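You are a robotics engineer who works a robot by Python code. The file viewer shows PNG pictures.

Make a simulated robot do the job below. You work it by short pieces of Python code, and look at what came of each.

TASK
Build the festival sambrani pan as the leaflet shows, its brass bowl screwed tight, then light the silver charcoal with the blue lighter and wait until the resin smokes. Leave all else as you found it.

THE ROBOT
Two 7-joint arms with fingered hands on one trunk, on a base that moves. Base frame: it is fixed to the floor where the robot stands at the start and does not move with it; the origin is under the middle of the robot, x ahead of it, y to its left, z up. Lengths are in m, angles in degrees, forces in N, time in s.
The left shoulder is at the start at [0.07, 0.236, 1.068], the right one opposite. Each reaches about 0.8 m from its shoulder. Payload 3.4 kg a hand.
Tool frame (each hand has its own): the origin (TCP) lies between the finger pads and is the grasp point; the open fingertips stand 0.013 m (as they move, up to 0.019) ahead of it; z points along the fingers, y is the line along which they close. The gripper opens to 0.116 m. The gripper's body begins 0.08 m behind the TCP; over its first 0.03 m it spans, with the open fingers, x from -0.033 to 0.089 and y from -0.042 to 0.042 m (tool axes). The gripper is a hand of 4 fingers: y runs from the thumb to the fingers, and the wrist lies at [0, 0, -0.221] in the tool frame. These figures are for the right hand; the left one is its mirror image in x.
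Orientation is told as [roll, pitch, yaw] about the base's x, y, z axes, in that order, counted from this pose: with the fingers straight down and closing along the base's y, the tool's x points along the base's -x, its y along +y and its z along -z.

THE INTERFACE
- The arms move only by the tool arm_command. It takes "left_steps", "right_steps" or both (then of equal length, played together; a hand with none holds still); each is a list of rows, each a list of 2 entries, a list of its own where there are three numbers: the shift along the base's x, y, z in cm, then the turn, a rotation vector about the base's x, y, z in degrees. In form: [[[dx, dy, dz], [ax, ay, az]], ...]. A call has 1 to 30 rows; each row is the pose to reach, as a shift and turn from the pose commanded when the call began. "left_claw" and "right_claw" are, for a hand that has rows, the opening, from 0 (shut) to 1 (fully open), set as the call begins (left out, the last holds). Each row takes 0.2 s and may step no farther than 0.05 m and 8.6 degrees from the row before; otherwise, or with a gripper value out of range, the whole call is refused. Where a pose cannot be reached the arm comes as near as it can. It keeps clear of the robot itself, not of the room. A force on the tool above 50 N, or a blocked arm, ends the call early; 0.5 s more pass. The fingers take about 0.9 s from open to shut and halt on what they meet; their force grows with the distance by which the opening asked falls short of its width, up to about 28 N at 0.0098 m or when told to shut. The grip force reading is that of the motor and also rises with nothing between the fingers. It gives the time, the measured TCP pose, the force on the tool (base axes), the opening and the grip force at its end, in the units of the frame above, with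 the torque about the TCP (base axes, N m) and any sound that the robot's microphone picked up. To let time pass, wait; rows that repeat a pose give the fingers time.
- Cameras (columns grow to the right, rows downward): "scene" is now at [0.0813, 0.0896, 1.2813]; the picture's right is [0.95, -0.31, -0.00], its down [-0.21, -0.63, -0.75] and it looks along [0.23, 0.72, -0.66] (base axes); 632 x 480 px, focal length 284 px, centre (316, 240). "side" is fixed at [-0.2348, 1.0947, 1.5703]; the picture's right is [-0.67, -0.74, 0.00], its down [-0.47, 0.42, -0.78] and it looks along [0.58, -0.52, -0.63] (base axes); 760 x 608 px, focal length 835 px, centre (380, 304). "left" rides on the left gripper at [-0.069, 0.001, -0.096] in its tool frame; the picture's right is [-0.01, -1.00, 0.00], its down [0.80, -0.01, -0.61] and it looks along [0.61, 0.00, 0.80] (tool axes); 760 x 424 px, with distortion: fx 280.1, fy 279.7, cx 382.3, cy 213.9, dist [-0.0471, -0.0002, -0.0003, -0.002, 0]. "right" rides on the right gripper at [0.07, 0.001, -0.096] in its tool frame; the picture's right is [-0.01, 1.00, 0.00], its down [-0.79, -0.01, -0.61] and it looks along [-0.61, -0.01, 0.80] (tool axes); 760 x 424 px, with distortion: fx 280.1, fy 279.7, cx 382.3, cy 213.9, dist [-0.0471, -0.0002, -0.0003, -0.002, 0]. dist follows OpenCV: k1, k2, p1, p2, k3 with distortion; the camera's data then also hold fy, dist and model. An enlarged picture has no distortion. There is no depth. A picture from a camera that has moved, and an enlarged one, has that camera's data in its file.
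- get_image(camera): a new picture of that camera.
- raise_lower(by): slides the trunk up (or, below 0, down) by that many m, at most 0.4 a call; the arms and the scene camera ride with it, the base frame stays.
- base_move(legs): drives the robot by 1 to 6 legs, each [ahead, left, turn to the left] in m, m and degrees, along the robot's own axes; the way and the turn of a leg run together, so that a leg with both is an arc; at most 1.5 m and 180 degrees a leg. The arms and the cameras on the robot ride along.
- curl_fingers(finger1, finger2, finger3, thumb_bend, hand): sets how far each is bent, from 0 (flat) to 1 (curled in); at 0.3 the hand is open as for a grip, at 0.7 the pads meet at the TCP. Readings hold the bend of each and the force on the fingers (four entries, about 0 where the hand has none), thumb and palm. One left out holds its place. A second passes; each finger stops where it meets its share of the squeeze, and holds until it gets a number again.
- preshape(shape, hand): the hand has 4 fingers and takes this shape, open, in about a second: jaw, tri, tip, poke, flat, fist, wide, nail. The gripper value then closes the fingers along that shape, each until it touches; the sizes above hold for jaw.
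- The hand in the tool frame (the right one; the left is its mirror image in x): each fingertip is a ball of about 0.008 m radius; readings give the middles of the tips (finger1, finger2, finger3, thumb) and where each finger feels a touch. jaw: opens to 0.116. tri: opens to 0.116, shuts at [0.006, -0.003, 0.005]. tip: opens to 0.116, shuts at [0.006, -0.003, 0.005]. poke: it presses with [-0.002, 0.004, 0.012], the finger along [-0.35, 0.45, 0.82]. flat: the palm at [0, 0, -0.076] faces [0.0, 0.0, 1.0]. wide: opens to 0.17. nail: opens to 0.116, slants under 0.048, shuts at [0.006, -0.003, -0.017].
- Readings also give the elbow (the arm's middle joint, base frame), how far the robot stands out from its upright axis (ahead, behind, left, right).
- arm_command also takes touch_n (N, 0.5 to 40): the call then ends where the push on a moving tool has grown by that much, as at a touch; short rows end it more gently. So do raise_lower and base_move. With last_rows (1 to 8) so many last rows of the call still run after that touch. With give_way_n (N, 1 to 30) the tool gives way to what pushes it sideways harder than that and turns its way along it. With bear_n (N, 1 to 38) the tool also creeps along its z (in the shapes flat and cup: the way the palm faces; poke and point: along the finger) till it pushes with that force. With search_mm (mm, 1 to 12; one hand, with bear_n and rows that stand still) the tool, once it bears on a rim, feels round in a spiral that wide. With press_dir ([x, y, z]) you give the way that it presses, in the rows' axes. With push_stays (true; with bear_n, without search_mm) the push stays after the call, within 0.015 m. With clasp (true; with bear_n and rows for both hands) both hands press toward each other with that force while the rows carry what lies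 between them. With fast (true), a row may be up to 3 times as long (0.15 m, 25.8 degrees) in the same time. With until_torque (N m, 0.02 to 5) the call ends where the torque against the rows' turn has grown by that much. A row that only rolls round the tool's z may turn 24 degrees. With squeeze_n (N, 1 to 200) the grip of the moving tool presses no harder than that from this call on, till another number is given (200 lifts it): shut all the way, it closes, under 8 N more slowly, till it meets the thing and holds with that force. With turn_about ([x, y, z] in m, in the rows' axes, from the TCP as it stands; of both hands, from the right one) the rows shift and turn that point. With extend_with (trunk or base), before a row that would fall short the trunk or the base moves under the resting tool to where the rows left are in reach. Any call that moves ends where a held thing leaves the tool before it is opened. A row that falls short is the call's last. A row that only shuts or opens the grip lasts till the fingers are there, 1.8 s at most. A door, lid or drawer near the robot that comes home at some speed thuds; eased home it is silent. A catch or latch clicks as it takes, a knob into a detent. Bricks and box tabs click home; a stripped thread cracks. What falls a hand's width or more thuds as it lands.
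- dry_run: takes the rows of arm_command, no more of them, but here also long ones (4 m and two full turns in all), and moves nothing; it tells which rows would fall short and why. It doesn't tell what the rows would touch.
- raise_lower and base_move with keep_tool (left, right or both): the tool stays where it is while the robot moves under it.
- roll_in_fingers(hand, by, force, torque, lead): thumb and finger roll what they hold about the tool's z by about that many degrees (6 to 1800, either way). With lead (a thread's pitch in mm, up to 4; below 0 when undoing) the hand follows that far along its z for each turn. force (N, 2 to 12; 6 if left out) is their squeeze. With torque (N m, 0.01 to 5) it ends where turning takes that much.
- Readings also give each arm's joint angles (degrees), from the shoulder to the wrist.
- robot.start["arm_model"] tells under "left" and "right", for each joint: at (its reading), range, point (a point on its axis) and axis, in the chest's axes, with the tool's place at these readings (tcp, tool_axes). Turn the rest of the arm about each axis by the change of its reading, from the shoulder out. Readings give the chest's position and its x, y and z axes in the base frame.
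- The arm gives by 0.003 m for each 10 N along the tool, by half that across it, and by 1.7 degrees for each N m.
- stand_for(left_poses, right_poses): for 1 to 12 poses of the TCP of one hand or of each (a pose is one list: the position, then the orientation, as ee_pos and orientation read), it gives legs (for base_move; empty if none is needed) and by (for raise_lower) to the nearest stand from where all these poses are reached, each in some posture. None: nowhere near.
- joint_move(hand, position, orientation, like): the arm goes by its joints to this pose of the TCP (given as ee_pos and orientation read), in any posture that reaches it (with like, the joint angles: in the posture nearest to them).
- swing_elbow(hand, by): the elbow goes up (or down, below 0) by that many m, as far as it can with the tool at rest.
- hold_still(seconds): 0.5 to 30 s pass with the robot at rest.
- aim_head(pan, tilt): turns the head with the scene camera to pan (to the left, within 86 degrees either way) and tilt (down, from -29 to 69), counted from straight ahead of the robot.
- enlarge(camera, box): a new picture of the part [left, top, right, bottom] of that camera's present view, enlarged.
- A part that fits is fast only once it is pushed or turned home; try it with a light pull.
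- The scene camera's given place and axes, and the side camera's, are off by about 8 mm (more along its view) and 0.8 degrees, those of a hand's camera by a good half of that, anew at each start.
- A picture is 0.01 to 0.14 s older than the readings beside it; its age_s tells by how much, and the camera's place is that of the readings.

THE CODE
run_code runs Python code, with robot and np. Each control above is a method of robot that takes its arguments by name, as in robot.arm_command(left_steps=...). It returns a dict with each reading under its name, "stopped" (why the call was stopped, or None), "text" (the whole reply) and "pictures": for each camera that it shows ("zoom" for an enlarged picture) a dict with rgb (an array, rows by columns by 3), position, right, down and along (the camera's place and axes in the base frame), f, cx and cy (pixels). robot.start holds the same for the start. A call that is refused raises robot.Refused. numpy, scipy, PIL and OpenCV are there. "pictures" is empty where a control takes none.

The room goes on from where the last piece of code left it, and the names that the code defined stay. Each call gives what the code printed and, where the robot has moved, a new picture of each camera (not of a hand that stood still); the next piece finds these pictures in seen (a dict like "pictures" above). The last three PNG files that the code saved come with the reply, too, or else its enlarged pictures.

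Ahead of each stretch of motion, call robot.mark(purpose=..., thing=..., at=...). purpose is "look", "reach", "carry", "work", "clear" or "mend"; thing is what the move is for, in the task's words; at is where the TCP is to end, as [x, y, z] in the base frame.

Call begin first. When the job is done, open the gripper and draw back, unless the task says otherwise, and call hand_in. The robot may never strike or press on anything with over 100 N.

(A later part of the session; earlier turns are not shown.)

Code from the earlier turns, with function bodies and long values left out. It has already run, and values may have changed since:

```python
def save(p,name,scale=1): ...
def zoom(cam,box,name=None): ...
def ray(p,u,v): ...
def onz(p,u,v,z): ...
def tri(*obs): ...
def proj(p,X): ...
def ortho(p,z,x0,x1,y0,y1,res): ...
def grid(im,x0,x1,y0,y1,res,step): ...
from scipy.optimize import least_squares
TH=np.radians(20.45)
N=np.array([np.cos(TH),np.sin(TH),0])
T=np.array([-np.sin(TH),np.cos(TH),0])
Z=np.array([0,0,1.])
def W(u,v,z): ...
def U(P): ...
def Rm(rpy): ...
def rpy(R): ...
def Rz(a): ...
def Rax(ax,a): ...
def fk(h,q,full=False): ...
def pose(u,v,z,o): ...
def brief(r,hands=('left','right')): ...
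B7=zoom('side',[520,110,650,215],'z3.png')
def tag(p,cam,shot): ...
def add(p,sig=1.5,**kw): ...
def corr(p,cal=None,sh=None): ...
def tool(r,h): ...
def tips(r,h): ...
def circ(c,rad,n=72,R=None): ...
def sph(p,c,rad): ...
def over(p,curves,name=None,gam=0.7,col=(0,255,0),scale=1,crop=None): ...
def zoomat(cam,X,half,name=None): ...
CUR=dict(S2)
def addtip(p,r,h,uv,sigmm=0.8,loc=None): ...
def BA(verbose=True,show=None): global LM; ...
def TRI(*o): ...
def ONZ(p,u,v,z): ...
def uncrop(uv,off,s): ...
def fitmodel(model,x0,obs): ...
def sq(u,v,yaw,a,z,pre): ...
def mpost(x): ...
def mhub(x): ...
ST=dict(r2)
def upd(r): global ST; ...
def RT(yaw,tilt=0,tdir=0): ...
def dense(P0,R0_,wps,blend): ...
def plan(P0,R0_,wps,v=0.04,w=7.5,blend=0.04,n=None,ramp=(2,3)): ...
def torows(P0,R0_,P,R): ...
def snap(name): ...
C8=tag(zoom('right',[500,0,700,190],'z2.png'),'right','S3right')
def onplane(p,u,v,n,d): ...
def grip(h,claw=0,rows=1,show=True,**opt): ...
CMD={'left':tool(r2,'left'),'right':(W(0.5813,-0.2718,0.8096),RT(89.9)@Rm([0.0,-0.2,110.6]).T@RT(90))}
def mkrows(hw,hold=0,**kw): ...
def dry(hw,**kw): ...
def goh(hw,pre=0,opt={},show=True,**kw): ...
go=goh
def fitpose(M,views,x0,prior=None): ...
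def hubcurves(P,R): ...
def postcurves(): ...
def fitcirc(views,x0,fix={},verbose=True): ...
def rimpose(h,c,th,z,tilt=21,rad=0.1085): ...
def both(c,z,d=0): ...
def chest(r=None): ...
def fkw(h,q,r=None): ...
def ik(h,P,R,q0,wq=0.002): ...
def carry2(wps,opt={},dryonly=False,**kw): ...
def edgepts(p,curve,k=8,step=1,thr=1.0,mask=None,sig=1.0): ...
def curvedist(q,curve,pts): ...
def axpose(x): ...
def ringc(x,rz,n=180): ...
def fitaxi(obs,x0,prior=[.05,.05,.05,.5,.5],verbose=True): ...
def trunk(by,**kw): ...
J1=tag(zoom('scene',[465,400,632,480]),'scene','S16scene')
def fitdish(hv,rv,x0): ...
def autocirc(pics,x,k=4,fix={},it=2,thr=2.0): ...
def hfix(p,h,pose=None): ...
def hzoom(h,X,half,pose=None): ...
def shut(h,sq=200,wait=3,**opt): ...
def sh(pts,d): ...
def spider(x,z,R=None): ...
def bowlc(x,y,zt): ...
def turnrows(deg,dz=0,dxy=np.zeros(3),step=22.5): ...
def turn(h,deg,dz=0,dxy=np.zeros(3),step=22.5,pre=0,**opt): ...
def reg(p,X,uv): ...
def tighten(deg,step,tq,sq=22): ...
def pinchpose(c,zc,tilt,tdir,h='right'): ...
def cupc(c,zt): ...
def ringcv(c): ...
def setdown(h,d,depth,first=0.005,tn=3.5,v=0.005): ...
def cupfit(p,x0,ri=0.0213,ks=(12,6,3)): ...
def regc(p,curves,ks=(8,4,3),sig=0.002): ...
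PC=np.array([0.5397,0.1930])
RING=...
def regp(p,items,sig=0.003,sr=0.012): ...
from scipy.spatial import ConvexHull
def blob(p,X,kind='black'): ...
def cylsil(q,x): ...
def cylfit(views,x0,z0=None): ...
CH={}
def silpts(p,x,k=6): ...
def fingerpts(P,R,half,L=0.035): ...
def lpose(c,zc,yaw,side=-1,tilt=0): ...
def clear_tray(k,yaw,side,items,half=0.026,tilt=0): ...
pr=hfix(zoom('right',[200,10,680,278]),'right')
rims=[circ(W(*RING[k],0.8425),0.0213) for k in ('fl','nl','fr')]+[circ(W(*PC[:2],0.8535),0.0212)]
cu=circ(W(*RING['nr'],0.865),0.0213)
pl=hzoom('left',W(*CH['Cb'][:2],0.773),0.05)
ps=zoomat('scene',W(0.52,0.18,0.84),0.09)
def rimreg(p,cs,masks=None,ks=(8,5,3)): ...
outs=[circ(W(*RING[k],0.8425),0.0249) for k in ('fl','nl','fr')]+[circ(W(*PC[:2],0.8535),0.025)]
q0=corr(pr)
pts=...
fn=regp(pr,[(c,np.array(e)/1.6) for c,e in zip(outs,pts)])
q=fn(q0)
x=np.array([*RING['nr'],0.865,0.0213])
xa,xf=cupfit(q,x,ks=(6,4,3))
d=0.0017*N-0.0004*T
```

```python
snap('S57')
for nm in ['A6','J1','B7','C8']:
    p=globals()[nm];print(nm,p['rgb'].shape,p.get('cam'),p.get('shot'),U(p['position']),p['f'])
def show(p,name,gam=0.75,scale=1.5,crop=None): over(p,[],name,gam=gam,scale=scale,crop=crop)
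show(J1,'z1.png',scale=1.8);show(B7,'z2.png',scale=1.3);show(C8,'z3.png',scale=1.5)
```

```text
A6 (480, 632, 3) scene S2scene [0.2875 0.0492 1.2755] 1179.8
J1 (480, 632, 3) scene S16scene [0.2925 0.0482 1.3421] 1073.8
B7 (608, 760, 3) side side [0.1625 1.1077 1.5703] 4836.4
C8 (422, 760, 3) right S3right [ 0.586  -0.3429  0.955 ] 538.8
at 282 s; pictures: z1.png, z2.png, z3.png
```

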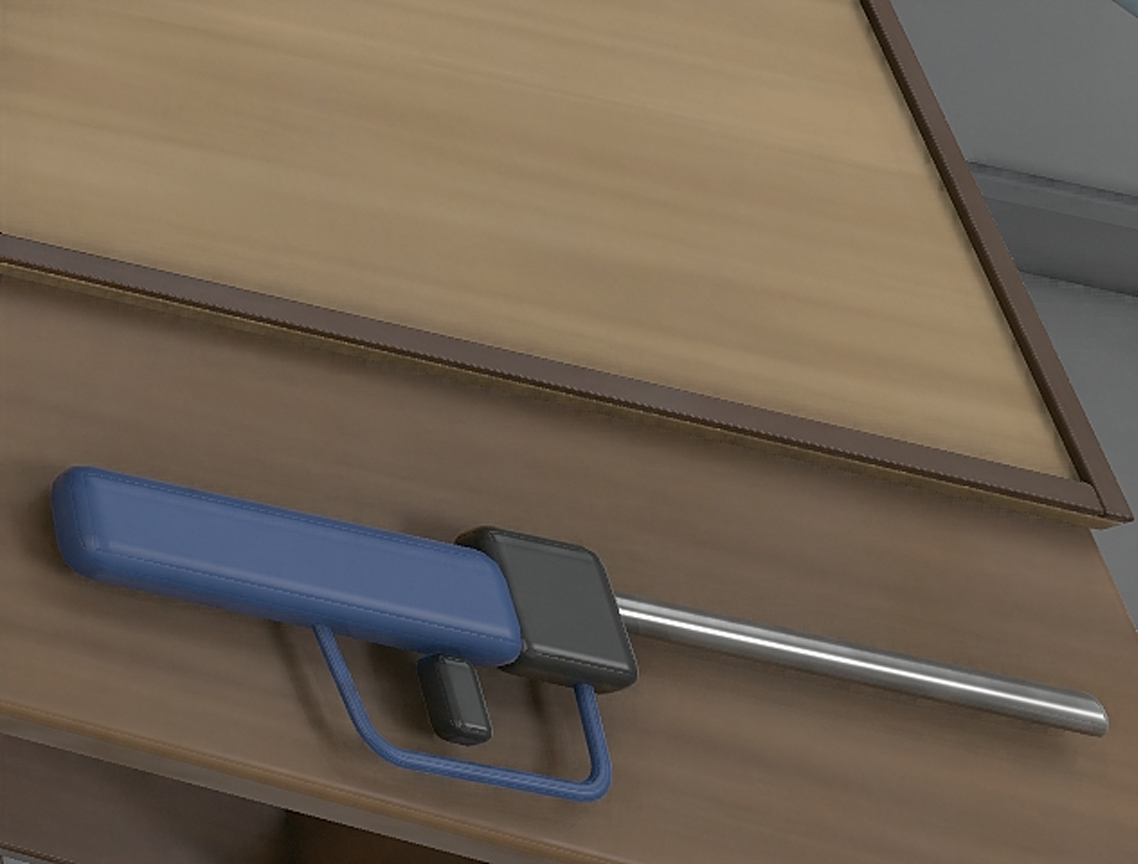

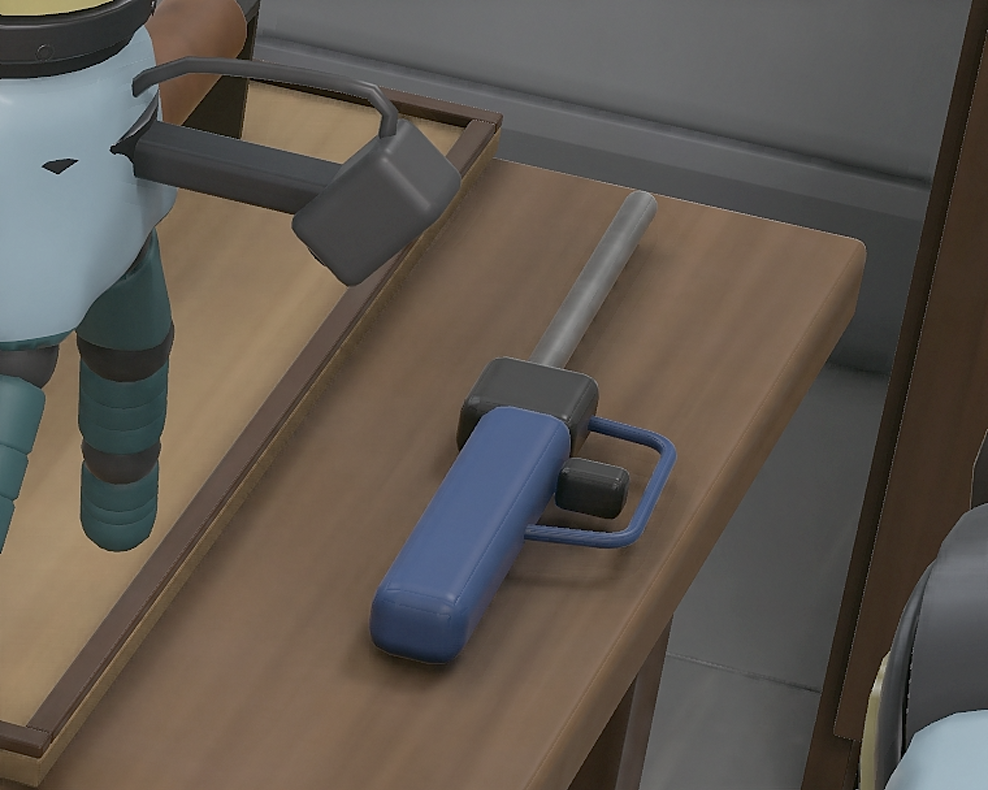

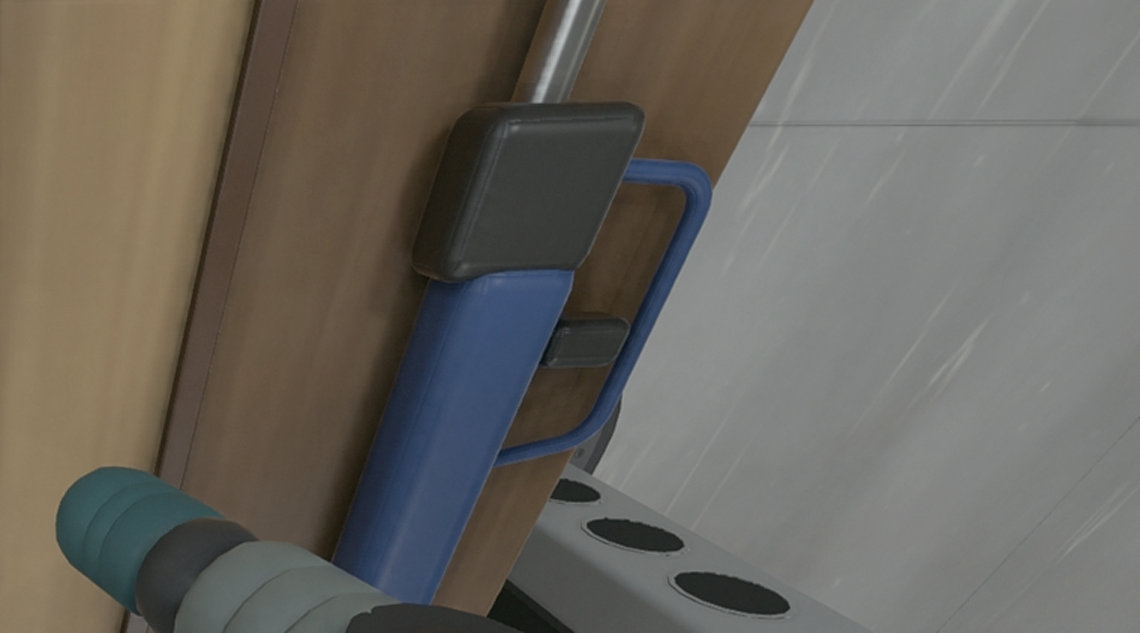

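```python
def o(p,s,u,v): return (p,(u+.5)/s-.5,(v+.5)/s-.5)
print('tip',TRI(o(J1,1.8,1100,717),o(B7,1.3,642,203)))
print('gfc',TRI(o(J1,1.8,597,788),o(B7,1.3,668,447),o(C8,1.5,698,178)))
print('grc',TRI(o(J1,1.8,390,753),o(B7,1.3,626,539),o(C8,1.5,588,430)))
print('gfb',TRI(o(J1,1.8,583,686),o(B7,1.3,592,424),o(C8,1.5,625,171)))
print('grb',TRI(o(J1,1.8,320,626),o(B7,1.3,526,533),o(C8,1.5,498,459)))
print('head front near',TRI(o(J1,1.8,632,672),o(B7,1.3,594,382),o(C8,1.5,638,110)))
print('head front far',TRI(o(J1,1.8,590,551),o(B7,1.3,500,362),o(C8,1.5,507,120)))
print('head rear far',TRI(o(J1,1.8,488,532),o(B7,1.3,470,402),o(C8,1.5,455,268)))
print('butt near',TRI(o(J1,1.8,92,545),o(B7,1.3,452,607)))
print('butt far',TRI(o(J1,1.8,80,476),o(B7,1.3,385,592)))
print('trig front out',TRI(o(J1,1.8,484,722),o(B7,1.3,624,470),o(C8,1.5,624,323)))
print('trig rear out',TRI(o(J1,1.8,459,722),o(B7,1.3,617,482),o(C8,1.5,610,352)))
```

```text
tip (array([ 0.465 , -0.4483,  0.7685]), [0.2, 0.2])
gfc (array([ 0.4241, -0.3252,  0.7673]), [0.5, 1.1, 1.0])
grc (array([ 0.4205, -0.2764,  0.7686]), [1.5, 0.2, 1.6])
gfb (array([ 0.4432, -0.3263,  0.77  ]), [0.5, 0.7, 0.6])
grb (array([ 0.4421, -0.2681,  0.7693]), [0.8, 1.1, 1.8])
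head front near (array([ 0.4478, -0.3365,  0.7745]), [0.2, 1.0, 0.8])
head front far (array([ 0.472 , -0.335 ,  0.7751]), [0.7, 1.0, 0.4])
head rear far (array([ 0.4715, -0.3108,  0.7755]), [0.2, 0.3, 0.3])
butt near (array([ 0.4459, -0.212 ,  0.7768]), [0.2, 0.2])
butt far (array([ 0.4618, -0.212 ,  0.7762]), [0.4, 0.4])
trig front out (array([ 0.4294, -0.2995,  0.7731]), [0.7, 1.2, 0.5])
trig rear out (array([ 0.4288, -0.2937,  0.7727]), [0.3, 0.7, 0.6])
at 282 s; pictures: none, as the robot has not moved
```

```python
def boxc(lo,hi):
    x0,y0,z0=lo;x1,y1,z1=hi
    return [np.array([[x0,y0,z],[x1,y0,z],[x1,y1,z],[x0,y1,z],[x0,y0,z]]) for z in (z0,z1)]+[np.array([[x,y,z0],[x,y,z1]]) for x in (x0,x1) for y in (y0,y1)]
# lighter frame: a (to nozzle), b (to the side away from the trigger), c (up as it lies); origin on the body axis at the butt
LG=dict(body=((0,-0.0125,-0.011),(0.103,0.0125,0.011)),head=((0.101,-0.0145,-0.009),(0.132,0.0165,0.009)),trig=((0.0835,-0.031,-0.006),(0.0935,-0.0125,0.006)))
GUARD=np.array([[0.0605,-0.0125,0],[0.068,-0.036,0],[0.1185,-0.036,0],[0.1195,-0.0145,0]])
NOZ=np.array([[0.132,0.001,0],[0.2425,0.001,0]])
def lcurves(O,Rl):
    cs=[c for b in LG.values() for c in boxc(*b)]+[GUARD,NOZ]
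    for a in (0.132,0.2425): cs.append(np.array([[a,0.001+0.0045*np.cos(t),0.0045*np.sin(t)] for t in np.linspace(0,2*np.pi,20)]))
    return [O+c@Rl.T for c in cs]
LY=-87.6
LO=W(0.4540,-0.2065,0.769);LR=Rax(Z,np.degrees(TH)+LY)
print(U(LR[:,0]),U(LR[:,1]))
over(J1,lcurves(LO,LR),'z1.png',scale=1.8);over(B7,lcurves(LO,LR),'z2.png',scale=1.3);over(C8,lcurves(LO,LR),'z3.png',scale=1.5)
```

```text
[ 0.0419 -0.9991  0.    ] [0.9991 0.0419 0.    ]
at 282 s; pictures: z1.png, z2.png, z3.png
```

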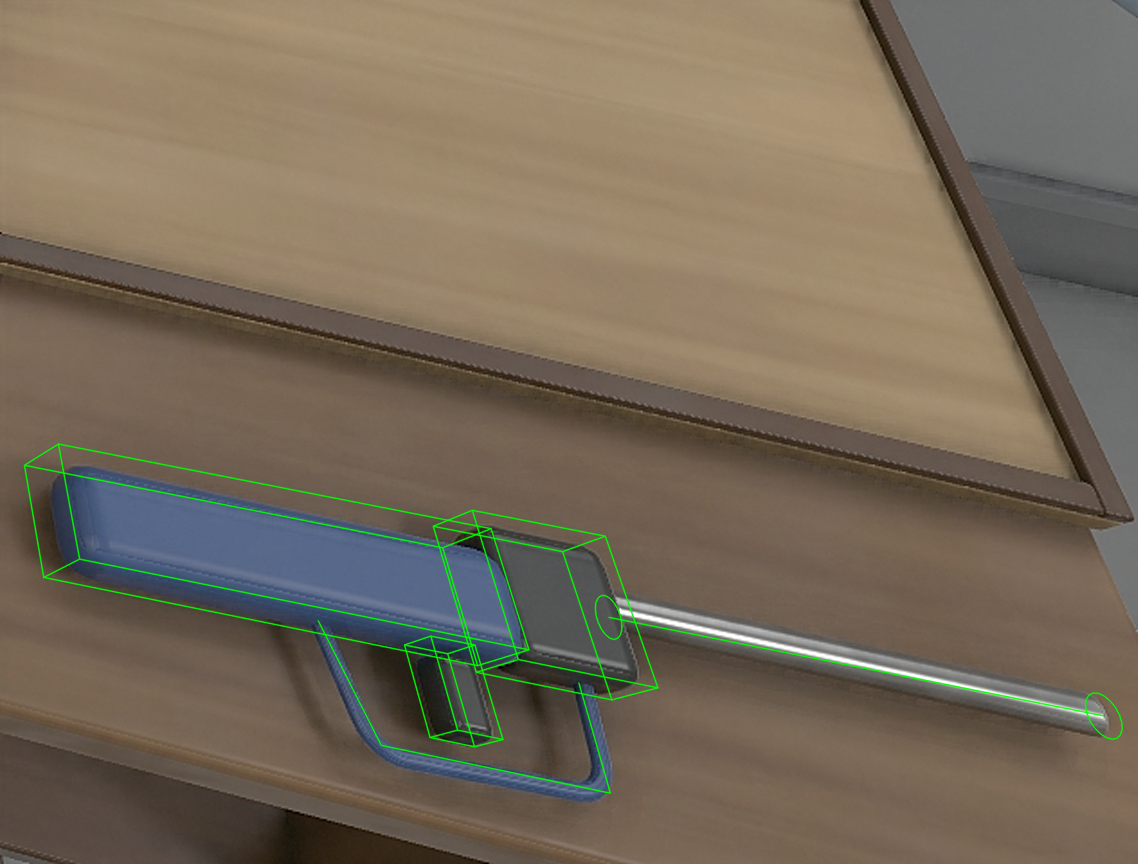

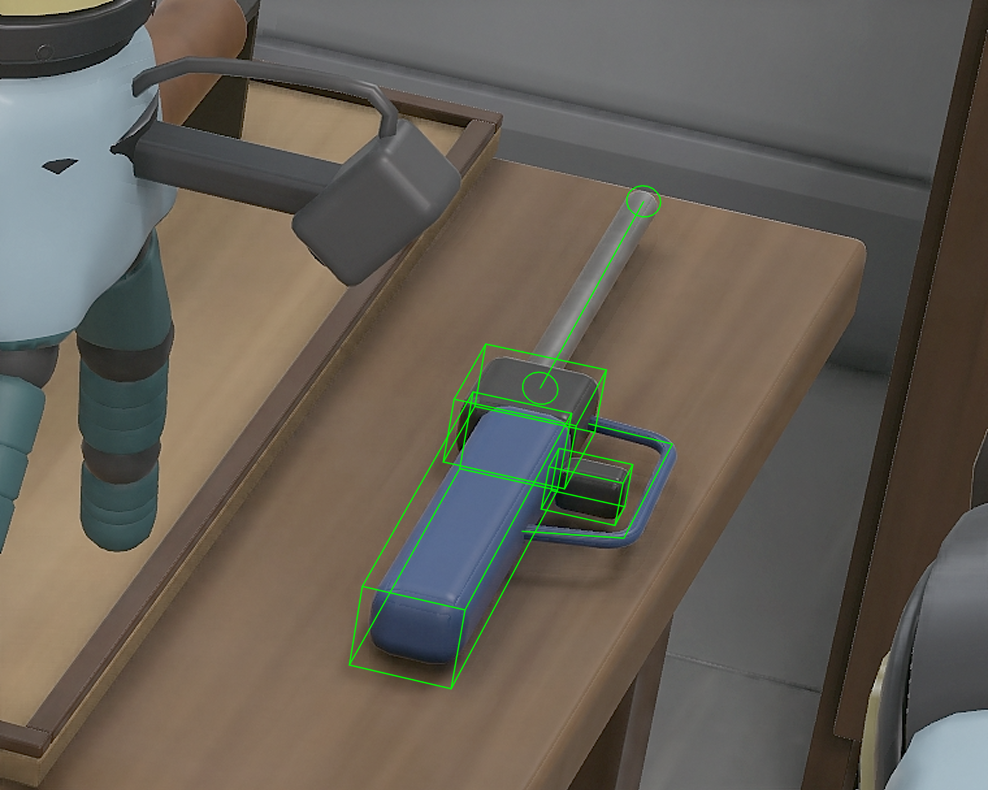

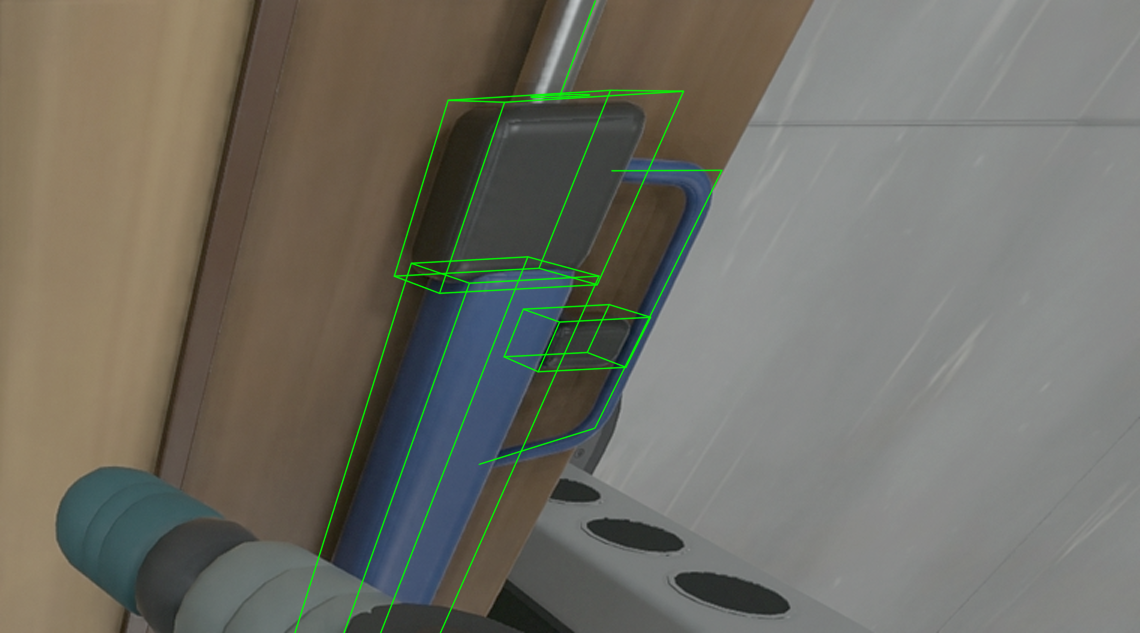

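```python
def discfit(p,c,z0=0.7677,th=0.0057,rad=0.0113,free_z=False,ks=(12,7,4)):
    x=np.array([c[0],c[1],z0]);q=corr(p)
    full=lambda y:np.array([y[0],y[1],y[2] if free_z else z0,(y[2] if free_z else z0)+th,rad])
    for kk in ks:
        e=silpts(p,full(x),kk)[::3]
        def f(y):
            hh=ConvexHull(cylsil(q,full(y)));return np.append((e@hh.equations[:,:2].T+hh.equations[:,2]).max(1),(y[2]-z0)*100)
        s=least_squares(f,x,x_scale=0.001,loss='cauchy',diff_step=1e-4);x=s.x
    return full(x),np.median(np.abs(s.fun))
def tipballs(h,p,r=None):
    P_,R_=CMD[h];q=corr(p);out=[]
    for t in (r or ST)[h+'_fingertips']:
        c=P_+R_@np.array(t);d=c-q['position'];d/=np.linalg.norm(d);e1=np.cross(d,q['down']);e1/=np.linalg.norm(e1);e2=np.cross(d,e1)
        out.append(np.array([c+0.008*(np.cos(a)*e1+np.sin(a)*e2) for a in np.linspace(0,2*np.pi,40)]))
    return out
xd,e=discfit(pl,CH['Cb']);print(xd,e,CH['Cb']);print(discfit(pl,CH['Cb'],free_z=True))
over(pl,[circ(W(*xd[:2],z),0.0113) for z in xd[2:4]]+tipballs('left',pl),'z1.png',scale=1.5)
P_,R_=CMD['right'];Ph=W(0.485,-0.215,0.865)
hw={'right':[(P_+0.045*Z,None),(W(0.50,0.03,0.925),RT(-112,38,62)),(Ph,RT(-87.6))]}
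dry(hw,blend=0.02)
dry({'right':[(Ph,RT(-87.6)),(W(0.4552,-0.2355,0.81),RT(-87.6)),(W(0.4552,-0.2355,0.774),RT(-87.6))]})
```

```text
[0.4832 0.3976 0.7677 0.7734 0.0113] 0.49665401554744903 [0.4822 0.3993 0.7678 0.7735 0.0113]
(array([0.4828, 0.3979, 0.7661, 0.7718, 0.0113]), np.float64(0.448828420731445))
13 rows: ['every row is in reach'] []
15 rows: ['every row is in reach'] []
at 286 s; pictures: scene, side, z1.png
```

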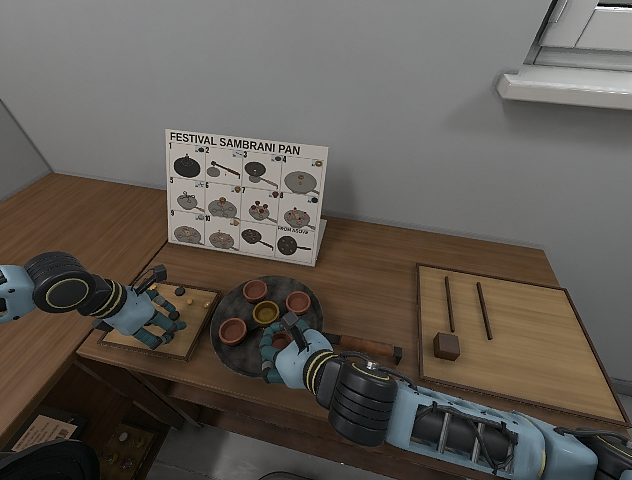

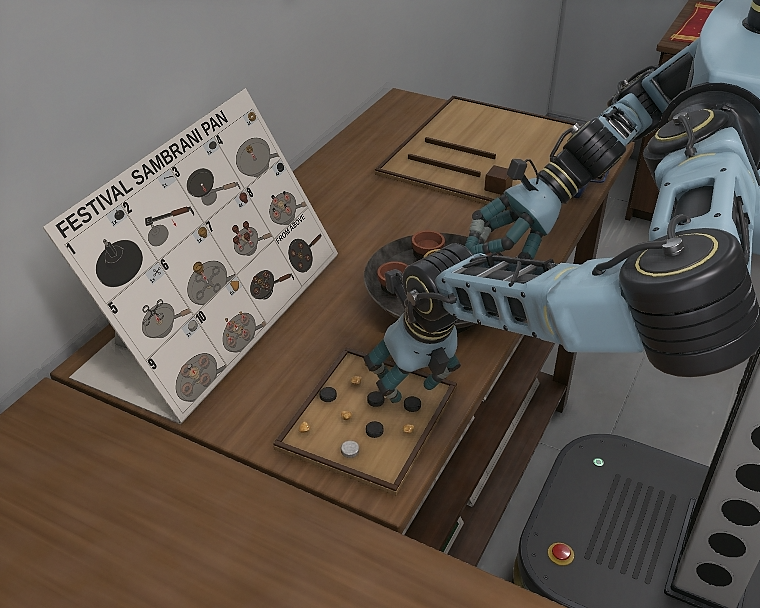

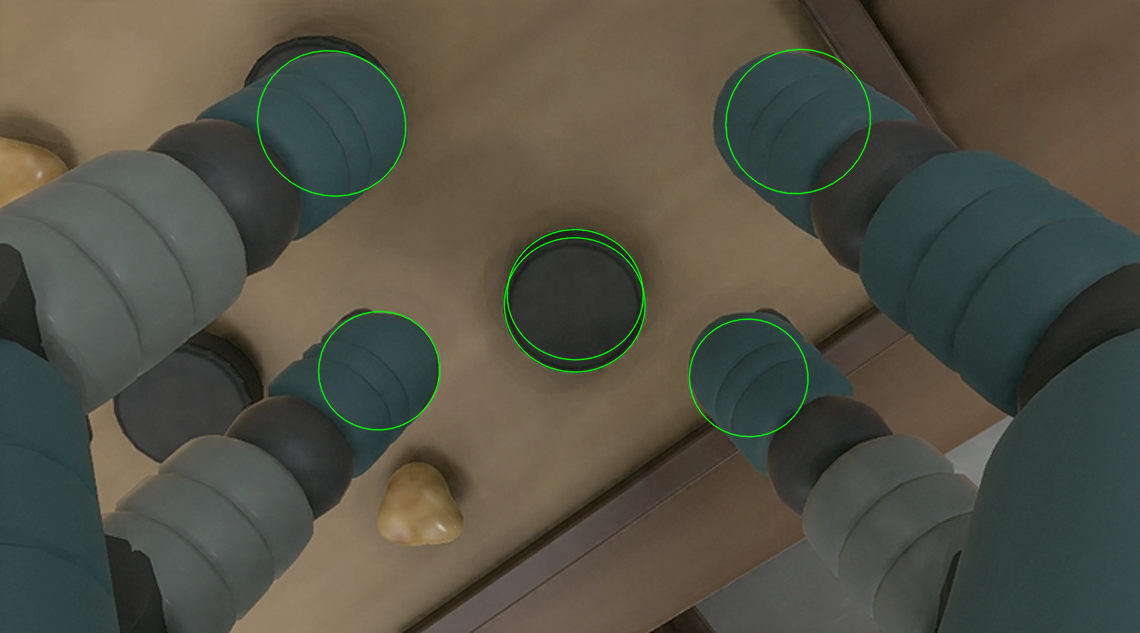

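```python
cb=np.array([0.4830,0.3978])
hw['left']=[lpose(cb,0.782,-35,1,20)]
robot.mark(purpose='reach',thing='first black charcoal (right hand lets go of the clay cup)',at=[float(a) for a in lpose(cb,0.777,-35,1,20)[0]])
r=go(hw,pre=2,opt=dict(right_claw=0.57),blend=0.02)
r=go({'left':[lpose(cb,0.7745,-35,1,20)]},v=0.003,ramp=(1,1),opt=dict(touch_n=2))
def pinchpt(h,side,r=None):
    P_,R_=tool(r or ST,h);return U(P_+R_@np.array([side*0.019,0,0.0045]))
print(pinchpt('left',1))
```

```text
t 291.0 stopped: None base [0.1301, 0.0803, 20.7] chest z 1.1305
  right U [ 0.4835 -0.2161  0.8642] rpy [0.2, 0.0, -66.9] F [-0.6, 0.3, 0.7] Tq [-0.03, 0.0, 0.01] w 0.0667 gf 0.1 ff [0.1, 0.0, 0.1, 0.1, 0.0, 0.2] q [53.3, 75.3, -61.9, 137.2, 78.2, -91.1, 57.1]
  left U [0.4944 0.3904 0.7922] rpy [-0.3, -20.1, -14.9] F [-0.1, 0.9, -0.1] Tq [0.01, 0.05, -0.02] w 0.0345 gf 0.1 ff [0.0, 0.0, 0.0, 0.0, 0.1, 0.1] q [55.4, 103.7, -87.1, 129.1, 79.2, -41.4, 81.6]
  >> ["left joints allow a turn about the tool's z of: [250.0, -90.0]", "right joints allow a turn about the tool's z of: [110.0, -230.0]"]
   off mm [-1.5 -1.1 -0.8] deg [ 0.  -0.2  0.2] tips [[0.019, 0.0411, 0.004], [-0.0187, 0.0403, 0.0049], [-0.0192, -0.0407, 0.0049], [0.0188, -0.041, 0.0054]] touch None
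   off mm [-2.   1.9 -0.5] deg [-0.3  0.1 -0.5] tips [[-0.0189, 0.0255, 0.0044], [0.0183, 0.0252, 0.0052], [0.0193, -0.0248, 0.0048], [-0.019, -0.0266, 0.0049]] touch None
t 292.4 stopped: stopped in row 4 (left hand): the force on the tool changed by as much as was asked; the commanded pose now lies on the row's line, as far along as the tool got base [0.1301, 0.0803, 20.7] chest z 1.1305
  left U [0.4951 0.391  0.7884] rpy [-0.3, -20.1, -14.9] F [0.8, 0.5, 0.6] Tq [-0.01, -0.01, 0.01] w 0.0345 gf 0.0 ff [0.1, 0.1, 0.1, 0.0, 0.0, 0.0] q [55.1, 103.3, -87.3, 128.7, 78.8, -41.0, 81.8]
  >> ["left joints allow a turn about the tool's z of: [250.0, -90.0]", "stopped in row 4 (left hand): the force on the tool changed by as much as was asked; the commanded pose now lies on the row's line, as far along as the tool got"]
   off mm [-1.3  2.5  3.2] deg [-0.3  0.1 -0.5] tips [[-0.0189, 0.0255, 0.0044], [0.0183, 0.0252, 0.0052], [0.0193, -0.0248, 0.0048], [-0.019, -0.0266, 0.0049]] touch None
[0.4818 0.4004 0.7776]
at 292 s; pictures: scene, right, left, side
```

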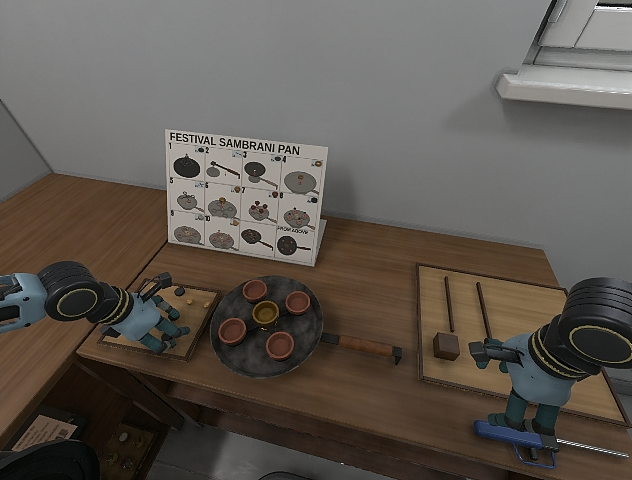

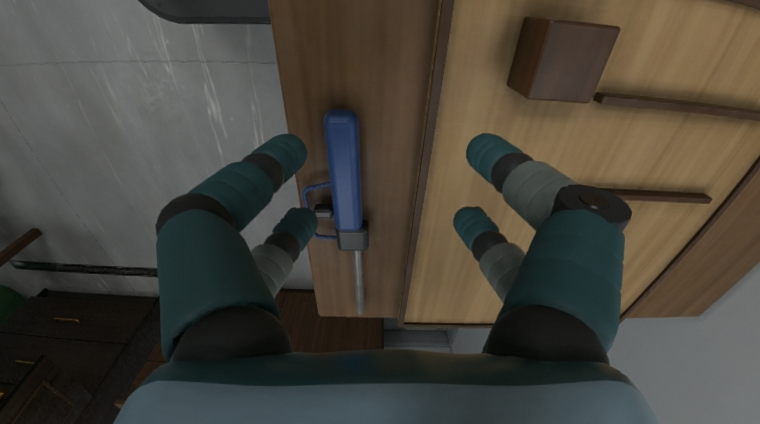

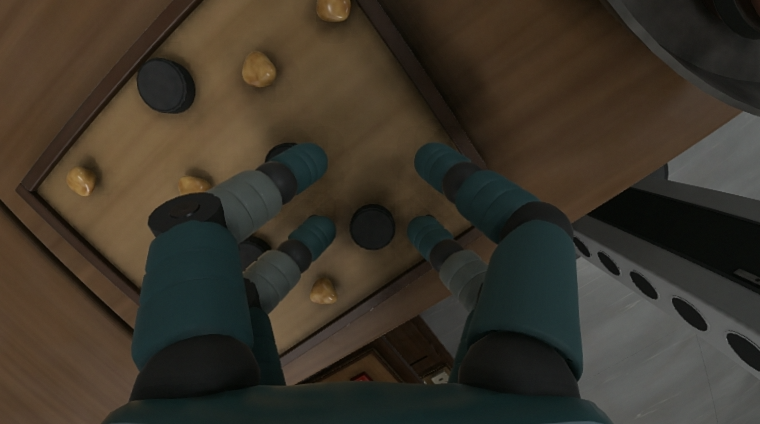

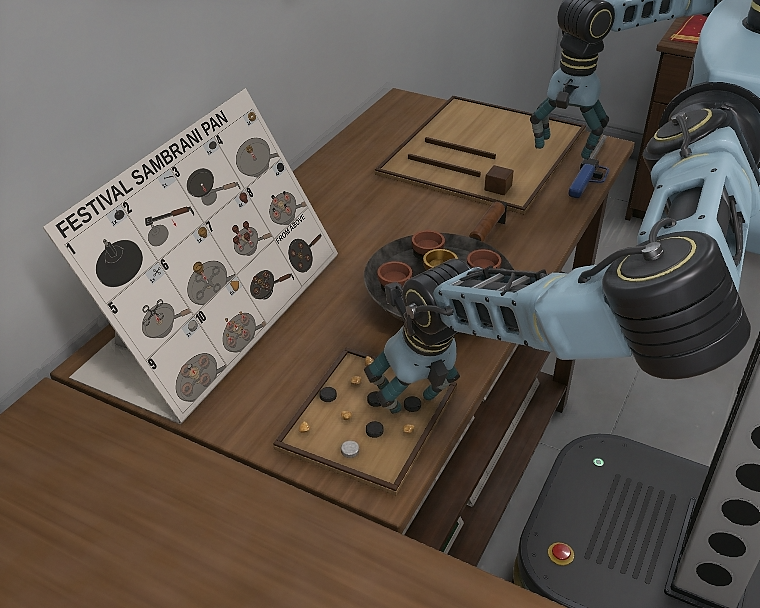

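```python
robot.mark(purpose='reach',thing='first black charcoal',at=[float(a) for a in CMD['left'][0]])
r=shut('left',5,wait=2)
```

```text
t 297.7 stopped: None base [0.1301, 0.0803, 20.7] chest z 1.1306
  left U [0.4957 0.3895 0.7905] rpy [-0.1, -20.0, -14.8] F [0.8, 0.0, 3.3] Tq [0.0, 0.04, 0.03] w 0.0055 gf 5.3 ff [0.1, 1.8, 3.8, 0.0, 0.1, 0.0] q [55.2, 103.4, -87.1, 128.8, 79.0, -41.3, 81.7]
  >> ["left joints allow a turn about the tool's z of: [250.0, -90.0]"]
   tips [[-0.019, 0.0066, 0.0043], [0.0188, 0.01, 0.002], [0.0186, -0.0108, 0.0009], [-0.0189, -0.006, 0.0037]] touch [None, [0.0216, 0.011, 0.0102], [0.0207, -0.0113, 0.009], None]
at 298 s; pictures: scene, left, side
```

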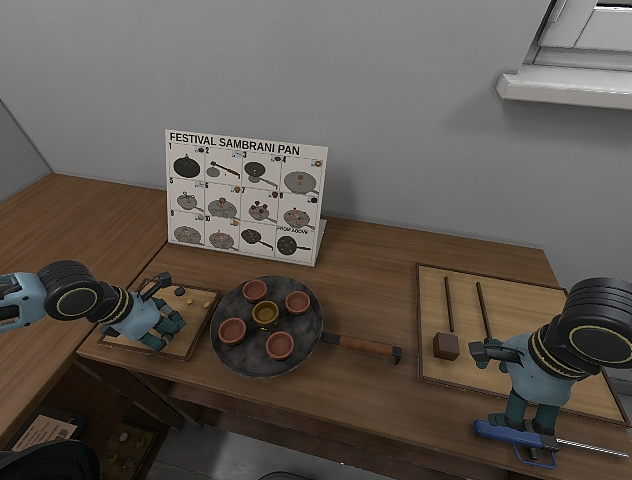

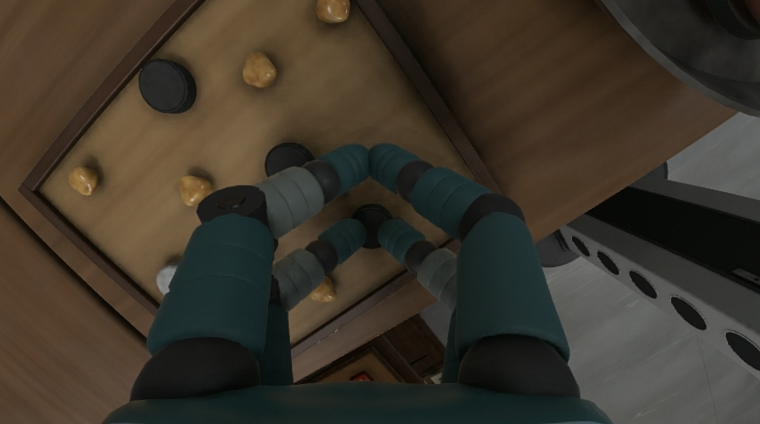

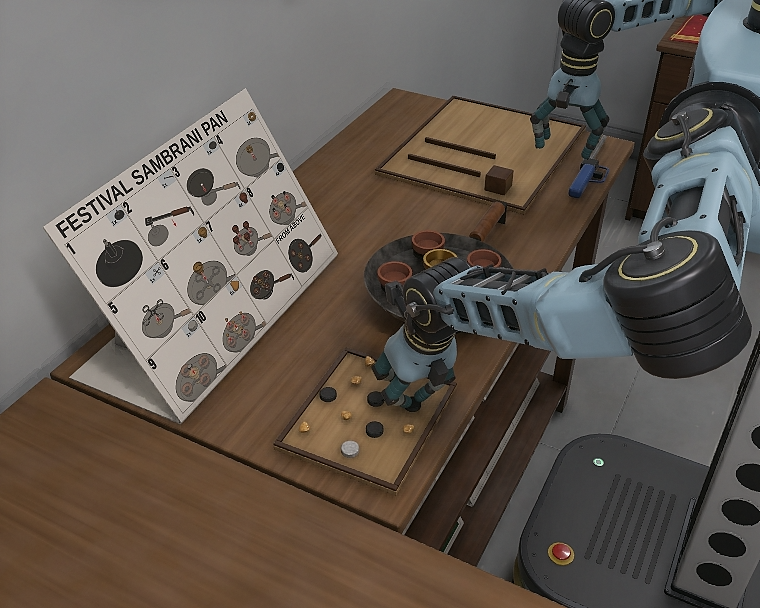

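```python
P_,R_=CMD['left']
robot.mark(purpose='mend',thing='first black charcoal',at=[float(a) for a in P_+0.026*Z])
r=go({'left':[(P_+0.026*Z,None)]},ramp=(1,1),v=0.02,opt=dict(left_claw=0.4),show=False)
r=upd(robot.preshape(shape='nail',hand='left'))
def npose(c,zc,yaw,side=-1,tilt=20):
    R=RT(yaw)
    if tilt: R=Rax(R[:,1],tilt*(-side))@R
    return W(c[0],c[1],zc)-R@np.array([side*0.019,0,-0.017]),R
r=go({'left':[npose([0.4822,0.3993],0.815,-35,1,20)]},pre=1,n=4,opt=dict(left_claw=0.285))
```

```text
t 302.4 stopped: None base [0.1301, 0.0803, 20.7] chest z 1.1305
  left U [0.5015 0.3846 0.8064] rpy [-0.4, -20.0, -14.2] F [-0.1, -0.5, 0.6] Tq [0.0, 0.02, 0.02] w 0.0331 gf 0.0 ff [0.0, 0.0, 0.0, 0.0, 0.0, 0.0] q [56.0, 103.5, -84.5, 130.0, 80.3, -44.2, 83.2]
  >> ["left joints allow a turn about the tool's z of: [250.0, -90.0]"]
   off mm [-0.1 -1.1  0.9] deg [-0.3  0.2  0.2] tips [[-0.0186, 0.0234, -0.0169], [0.0188, 0.0241, -0.017], [0.0191, -0.0235, -0.0178], [-0.019, -0.0242, -0.017]] touch None
at 302 s; pictures: scene, left, side
```

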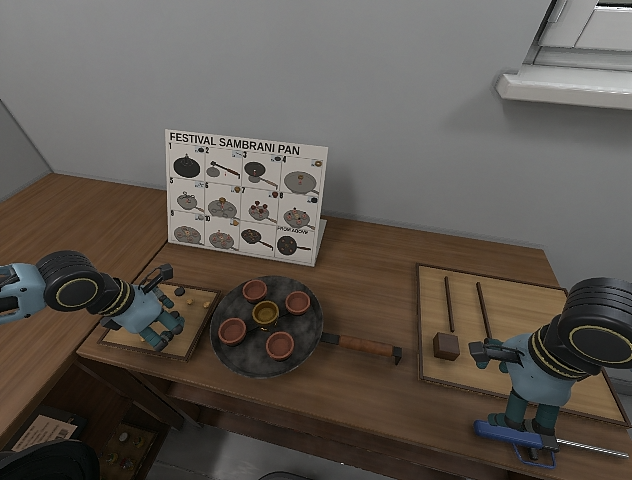

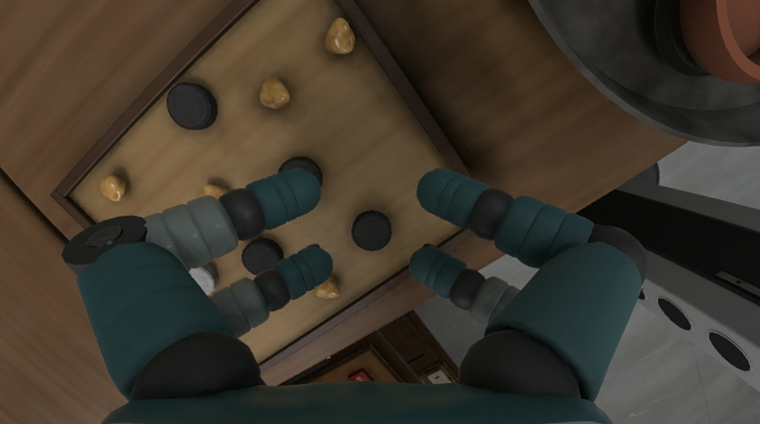

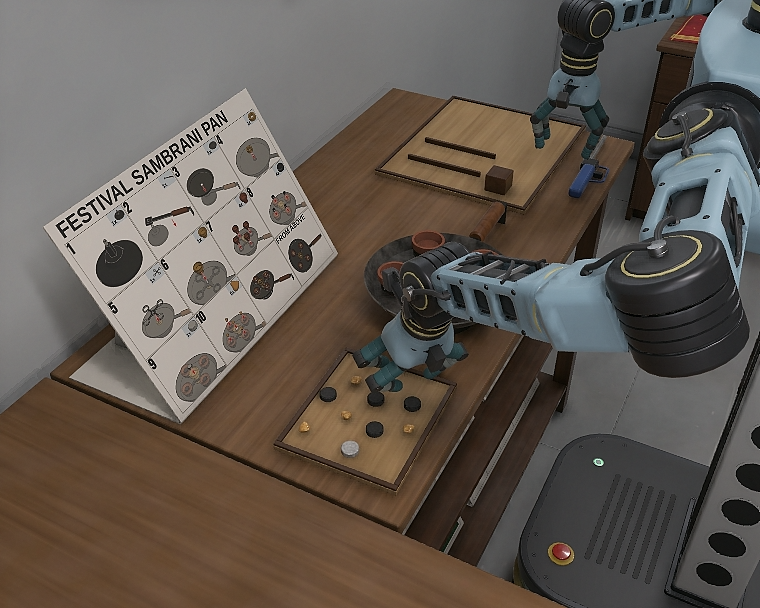

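```python
snap('S58')
pl=hfix(CUR['left'],'left')
P_,R_=CMD['left']
def onplane_tool(p,u,v,xp_,h='left'):
    P_,R_=CMD[h];q=corr(p);a=onz(q,u,v,0.5)-q['position'];o_=R_.T@(q['position']-P_);d=R_.T@a;t=(xp_-o_[0])/d[0];return o_+t*d
for nm,uv,xx in [('f1 DIP',(492,213),-0.019),('f1 PIP',(612,258),-0.019),('th DIP',(241,213),-0.019),('th PIP',(105,245),-0.019),('DIP far R',(467,288),0.019),('DIP far L',(270,291),0.019),('base R',(520,375),-0.019)]: print(nm,onplane_tool(pl,*uv,xx))
pz=hzoom('left',W(0.4822,0.3993,0.773),0.05)
xd,e=discfit(pz,CH['Cb']);print(xd,e,discfit(pz,CH['Cb'],free_z=True))
over(pz,[circ(W(*xd[:2],z),0.0113) for z in xd[2:4]]+tipballs('left',pz),'z1.png',scale=1.5)
p2=zoomat('side',W(0.49,0.40,0.82),0.07);over(p2,tipballs('left',p2),'z2.png',scale=1.3)
p3=zoomat('scene',W(0.49,0.40,0.82),0.07);over(p3,tipballs('left',p3),'z3.png',scale=1.5)
```

```text
f1 DIP [-0.019  -0.0378 -0.0288]
f1 PIP [-0.019  -0.0638 -0.0482]
th DIP [-0.019   0.0386 -0.0288]
th PIP [-0.019   0.0709 -0.0432]
DIP far R [ 0.019  -0.0377 -0.0277]
DIP far L [ 0.019   0.0389 -0.0288]
base R [-0.019  -0.0279 -0.0758]
[0.4824 0.4003 0.7677 0.7734 0.0113] 0.5366826159189486 (array([0.4818, 0.4008, 0.7653, 0.771 , 0.0113]), np.float64(0.23642443334181973))
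at 302 s; pictures: z1.png, z2.png, z3.png
```

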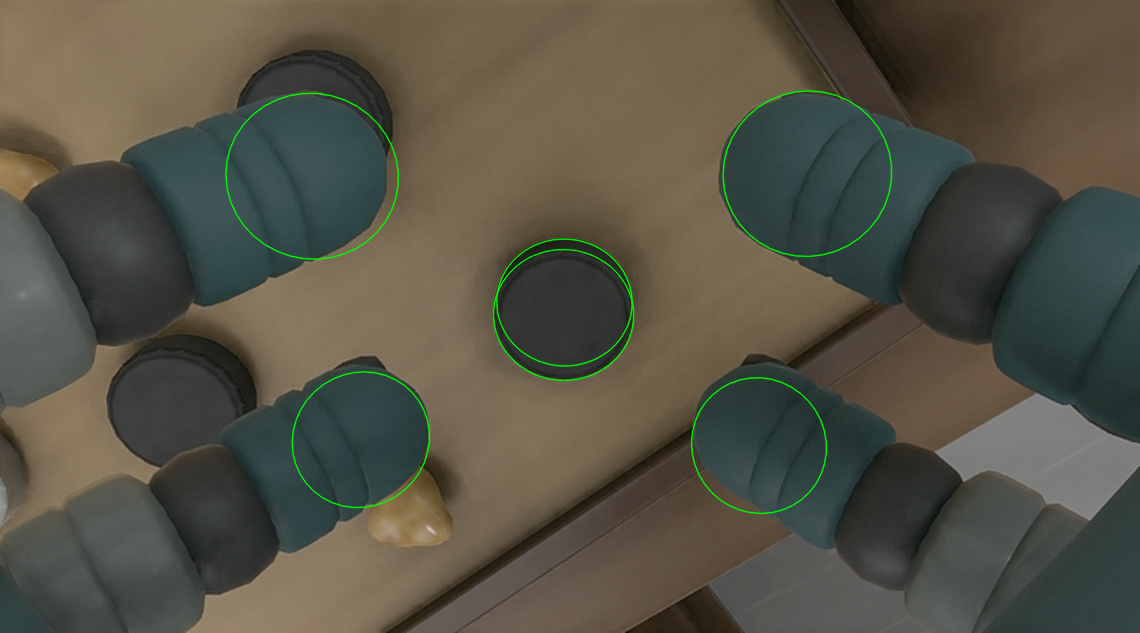

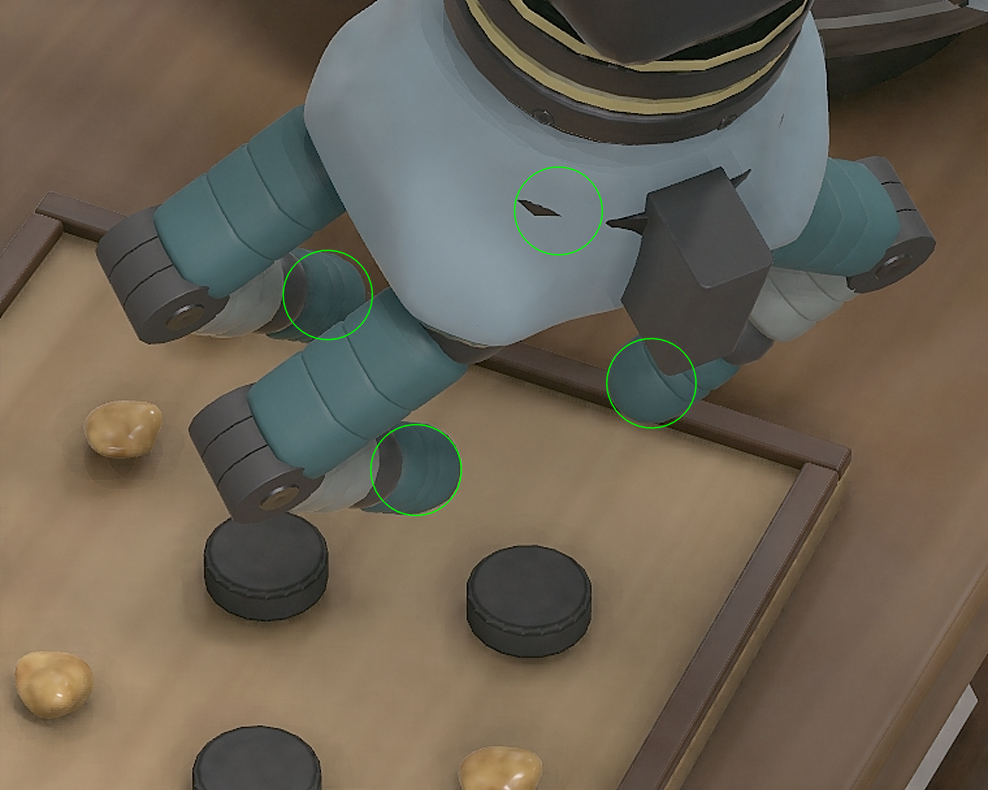

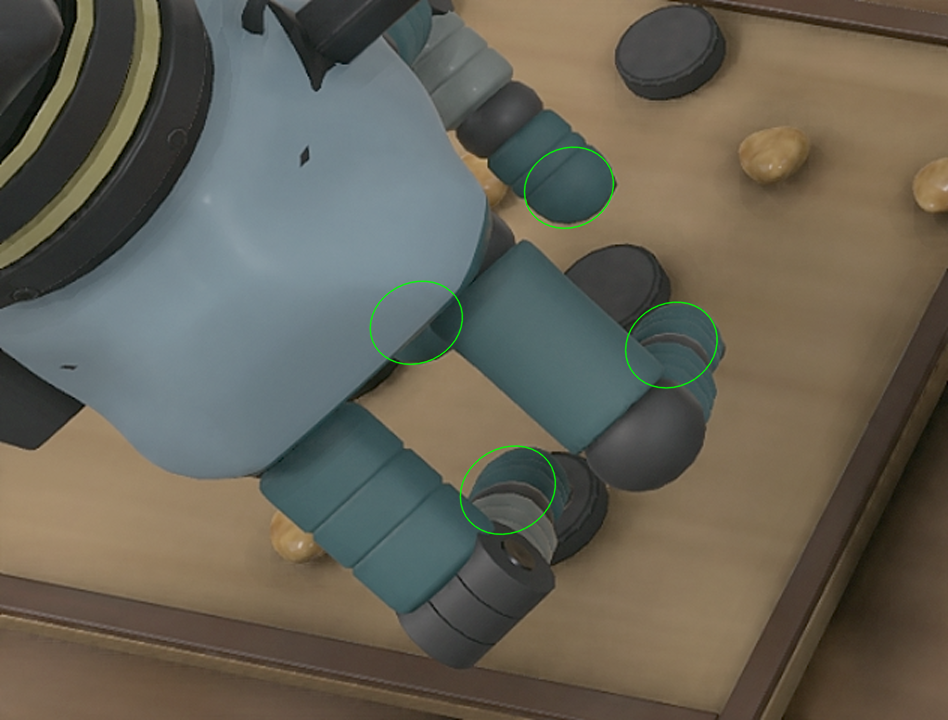

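```python
def npt(side,r=None):
    P_,R_=tool(r or ST,'left');return U(P_+R_@np.array([side*0.019,0,-0.017]))
cb=np.array([0.4820,0.4006])
robot.mark(purpose='reach',thing='first black charcoal',at=[float(a) for a in npose(cb,0.777,-35,1)[0]])
r=go({'left':[npose(cb,0.7795,-35,1)]},v=0.015,show=False)
r=upd(robot.arm_command(left_steps=[[[0,0,0],[0,0,0]]]*4,bear_n=3,press_dir=[0,0,-1]));brief(r,['left']);print(npt(1),r['left_fingertips'],r['left_touch'])
r=shut('left',5,wait=2,bear_n=3,press_dir=[0,0,-1]);CMD['left']=tool(r,'left');print(npt(1))
```

```text
t 304.9 stopped: None base [0.1301, 0.0803, 20.7] chest z 1.1306
  left U [0.5023 0.3868 0.7683] rpy [0.1, -20.1, -14.3] F [-0.1, -0.3, 1.3] Tq [-0.03, 0.06, 0.0] w 0.033 gf 0.2 ff [0.0, 0.0, 1.7, 0.0, 0.0, 0.0] q [52.6, 99.2, -87.7, 126.2, 74.0, -39.0, 86.0]
  >> ["left joints allow a turn about the tool's z of: [260.0, -80.0]"]
[0.4828 0.4003 0.7777] [[-0.0186, 0.0234, -0.0169], [0.0188, 0.0241, -0.017], [0.0191, -0.0235, -0.0178], [-0.019, -0.0242, -0.017]] [None, None, [0.0232, -0.023, -0.0074], None]
t 307.1 stopped: None base [0.1301, 0.0803, 20.7] chest z 1.1306
  left U [0.5012 0.386  0.7661] rpy [0.0, -19.9, -14.5] F [-0.1, 0.1, 2.3] Tq [0.0, 0.12, -0.02] w 0.004 gf 5.7 ff [0.1, 5.5, 4.9, 0.0, 0.0, 0.0] q [52.5, 99.1, -87.8, 126.1, 73.8, -38.9, 86.1]
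  >> ["left joints allow a turn about the tool's z of: [260.0, -80.0]"]
   tips [[-0.0196, 0.0069, -0.0176], [0.0191, 0.0166, -0.0186], [0.0185, -0.0172, -0.0178], [-0.0187, -0.0049, -0.018]] touch [None, [0.02, 0.0106, -0.0162], [0.019, -0.0109, -0.0167], None]
[0.4818 0.3996 0.7756]
at 307 s; pictures: scene, left, side
```

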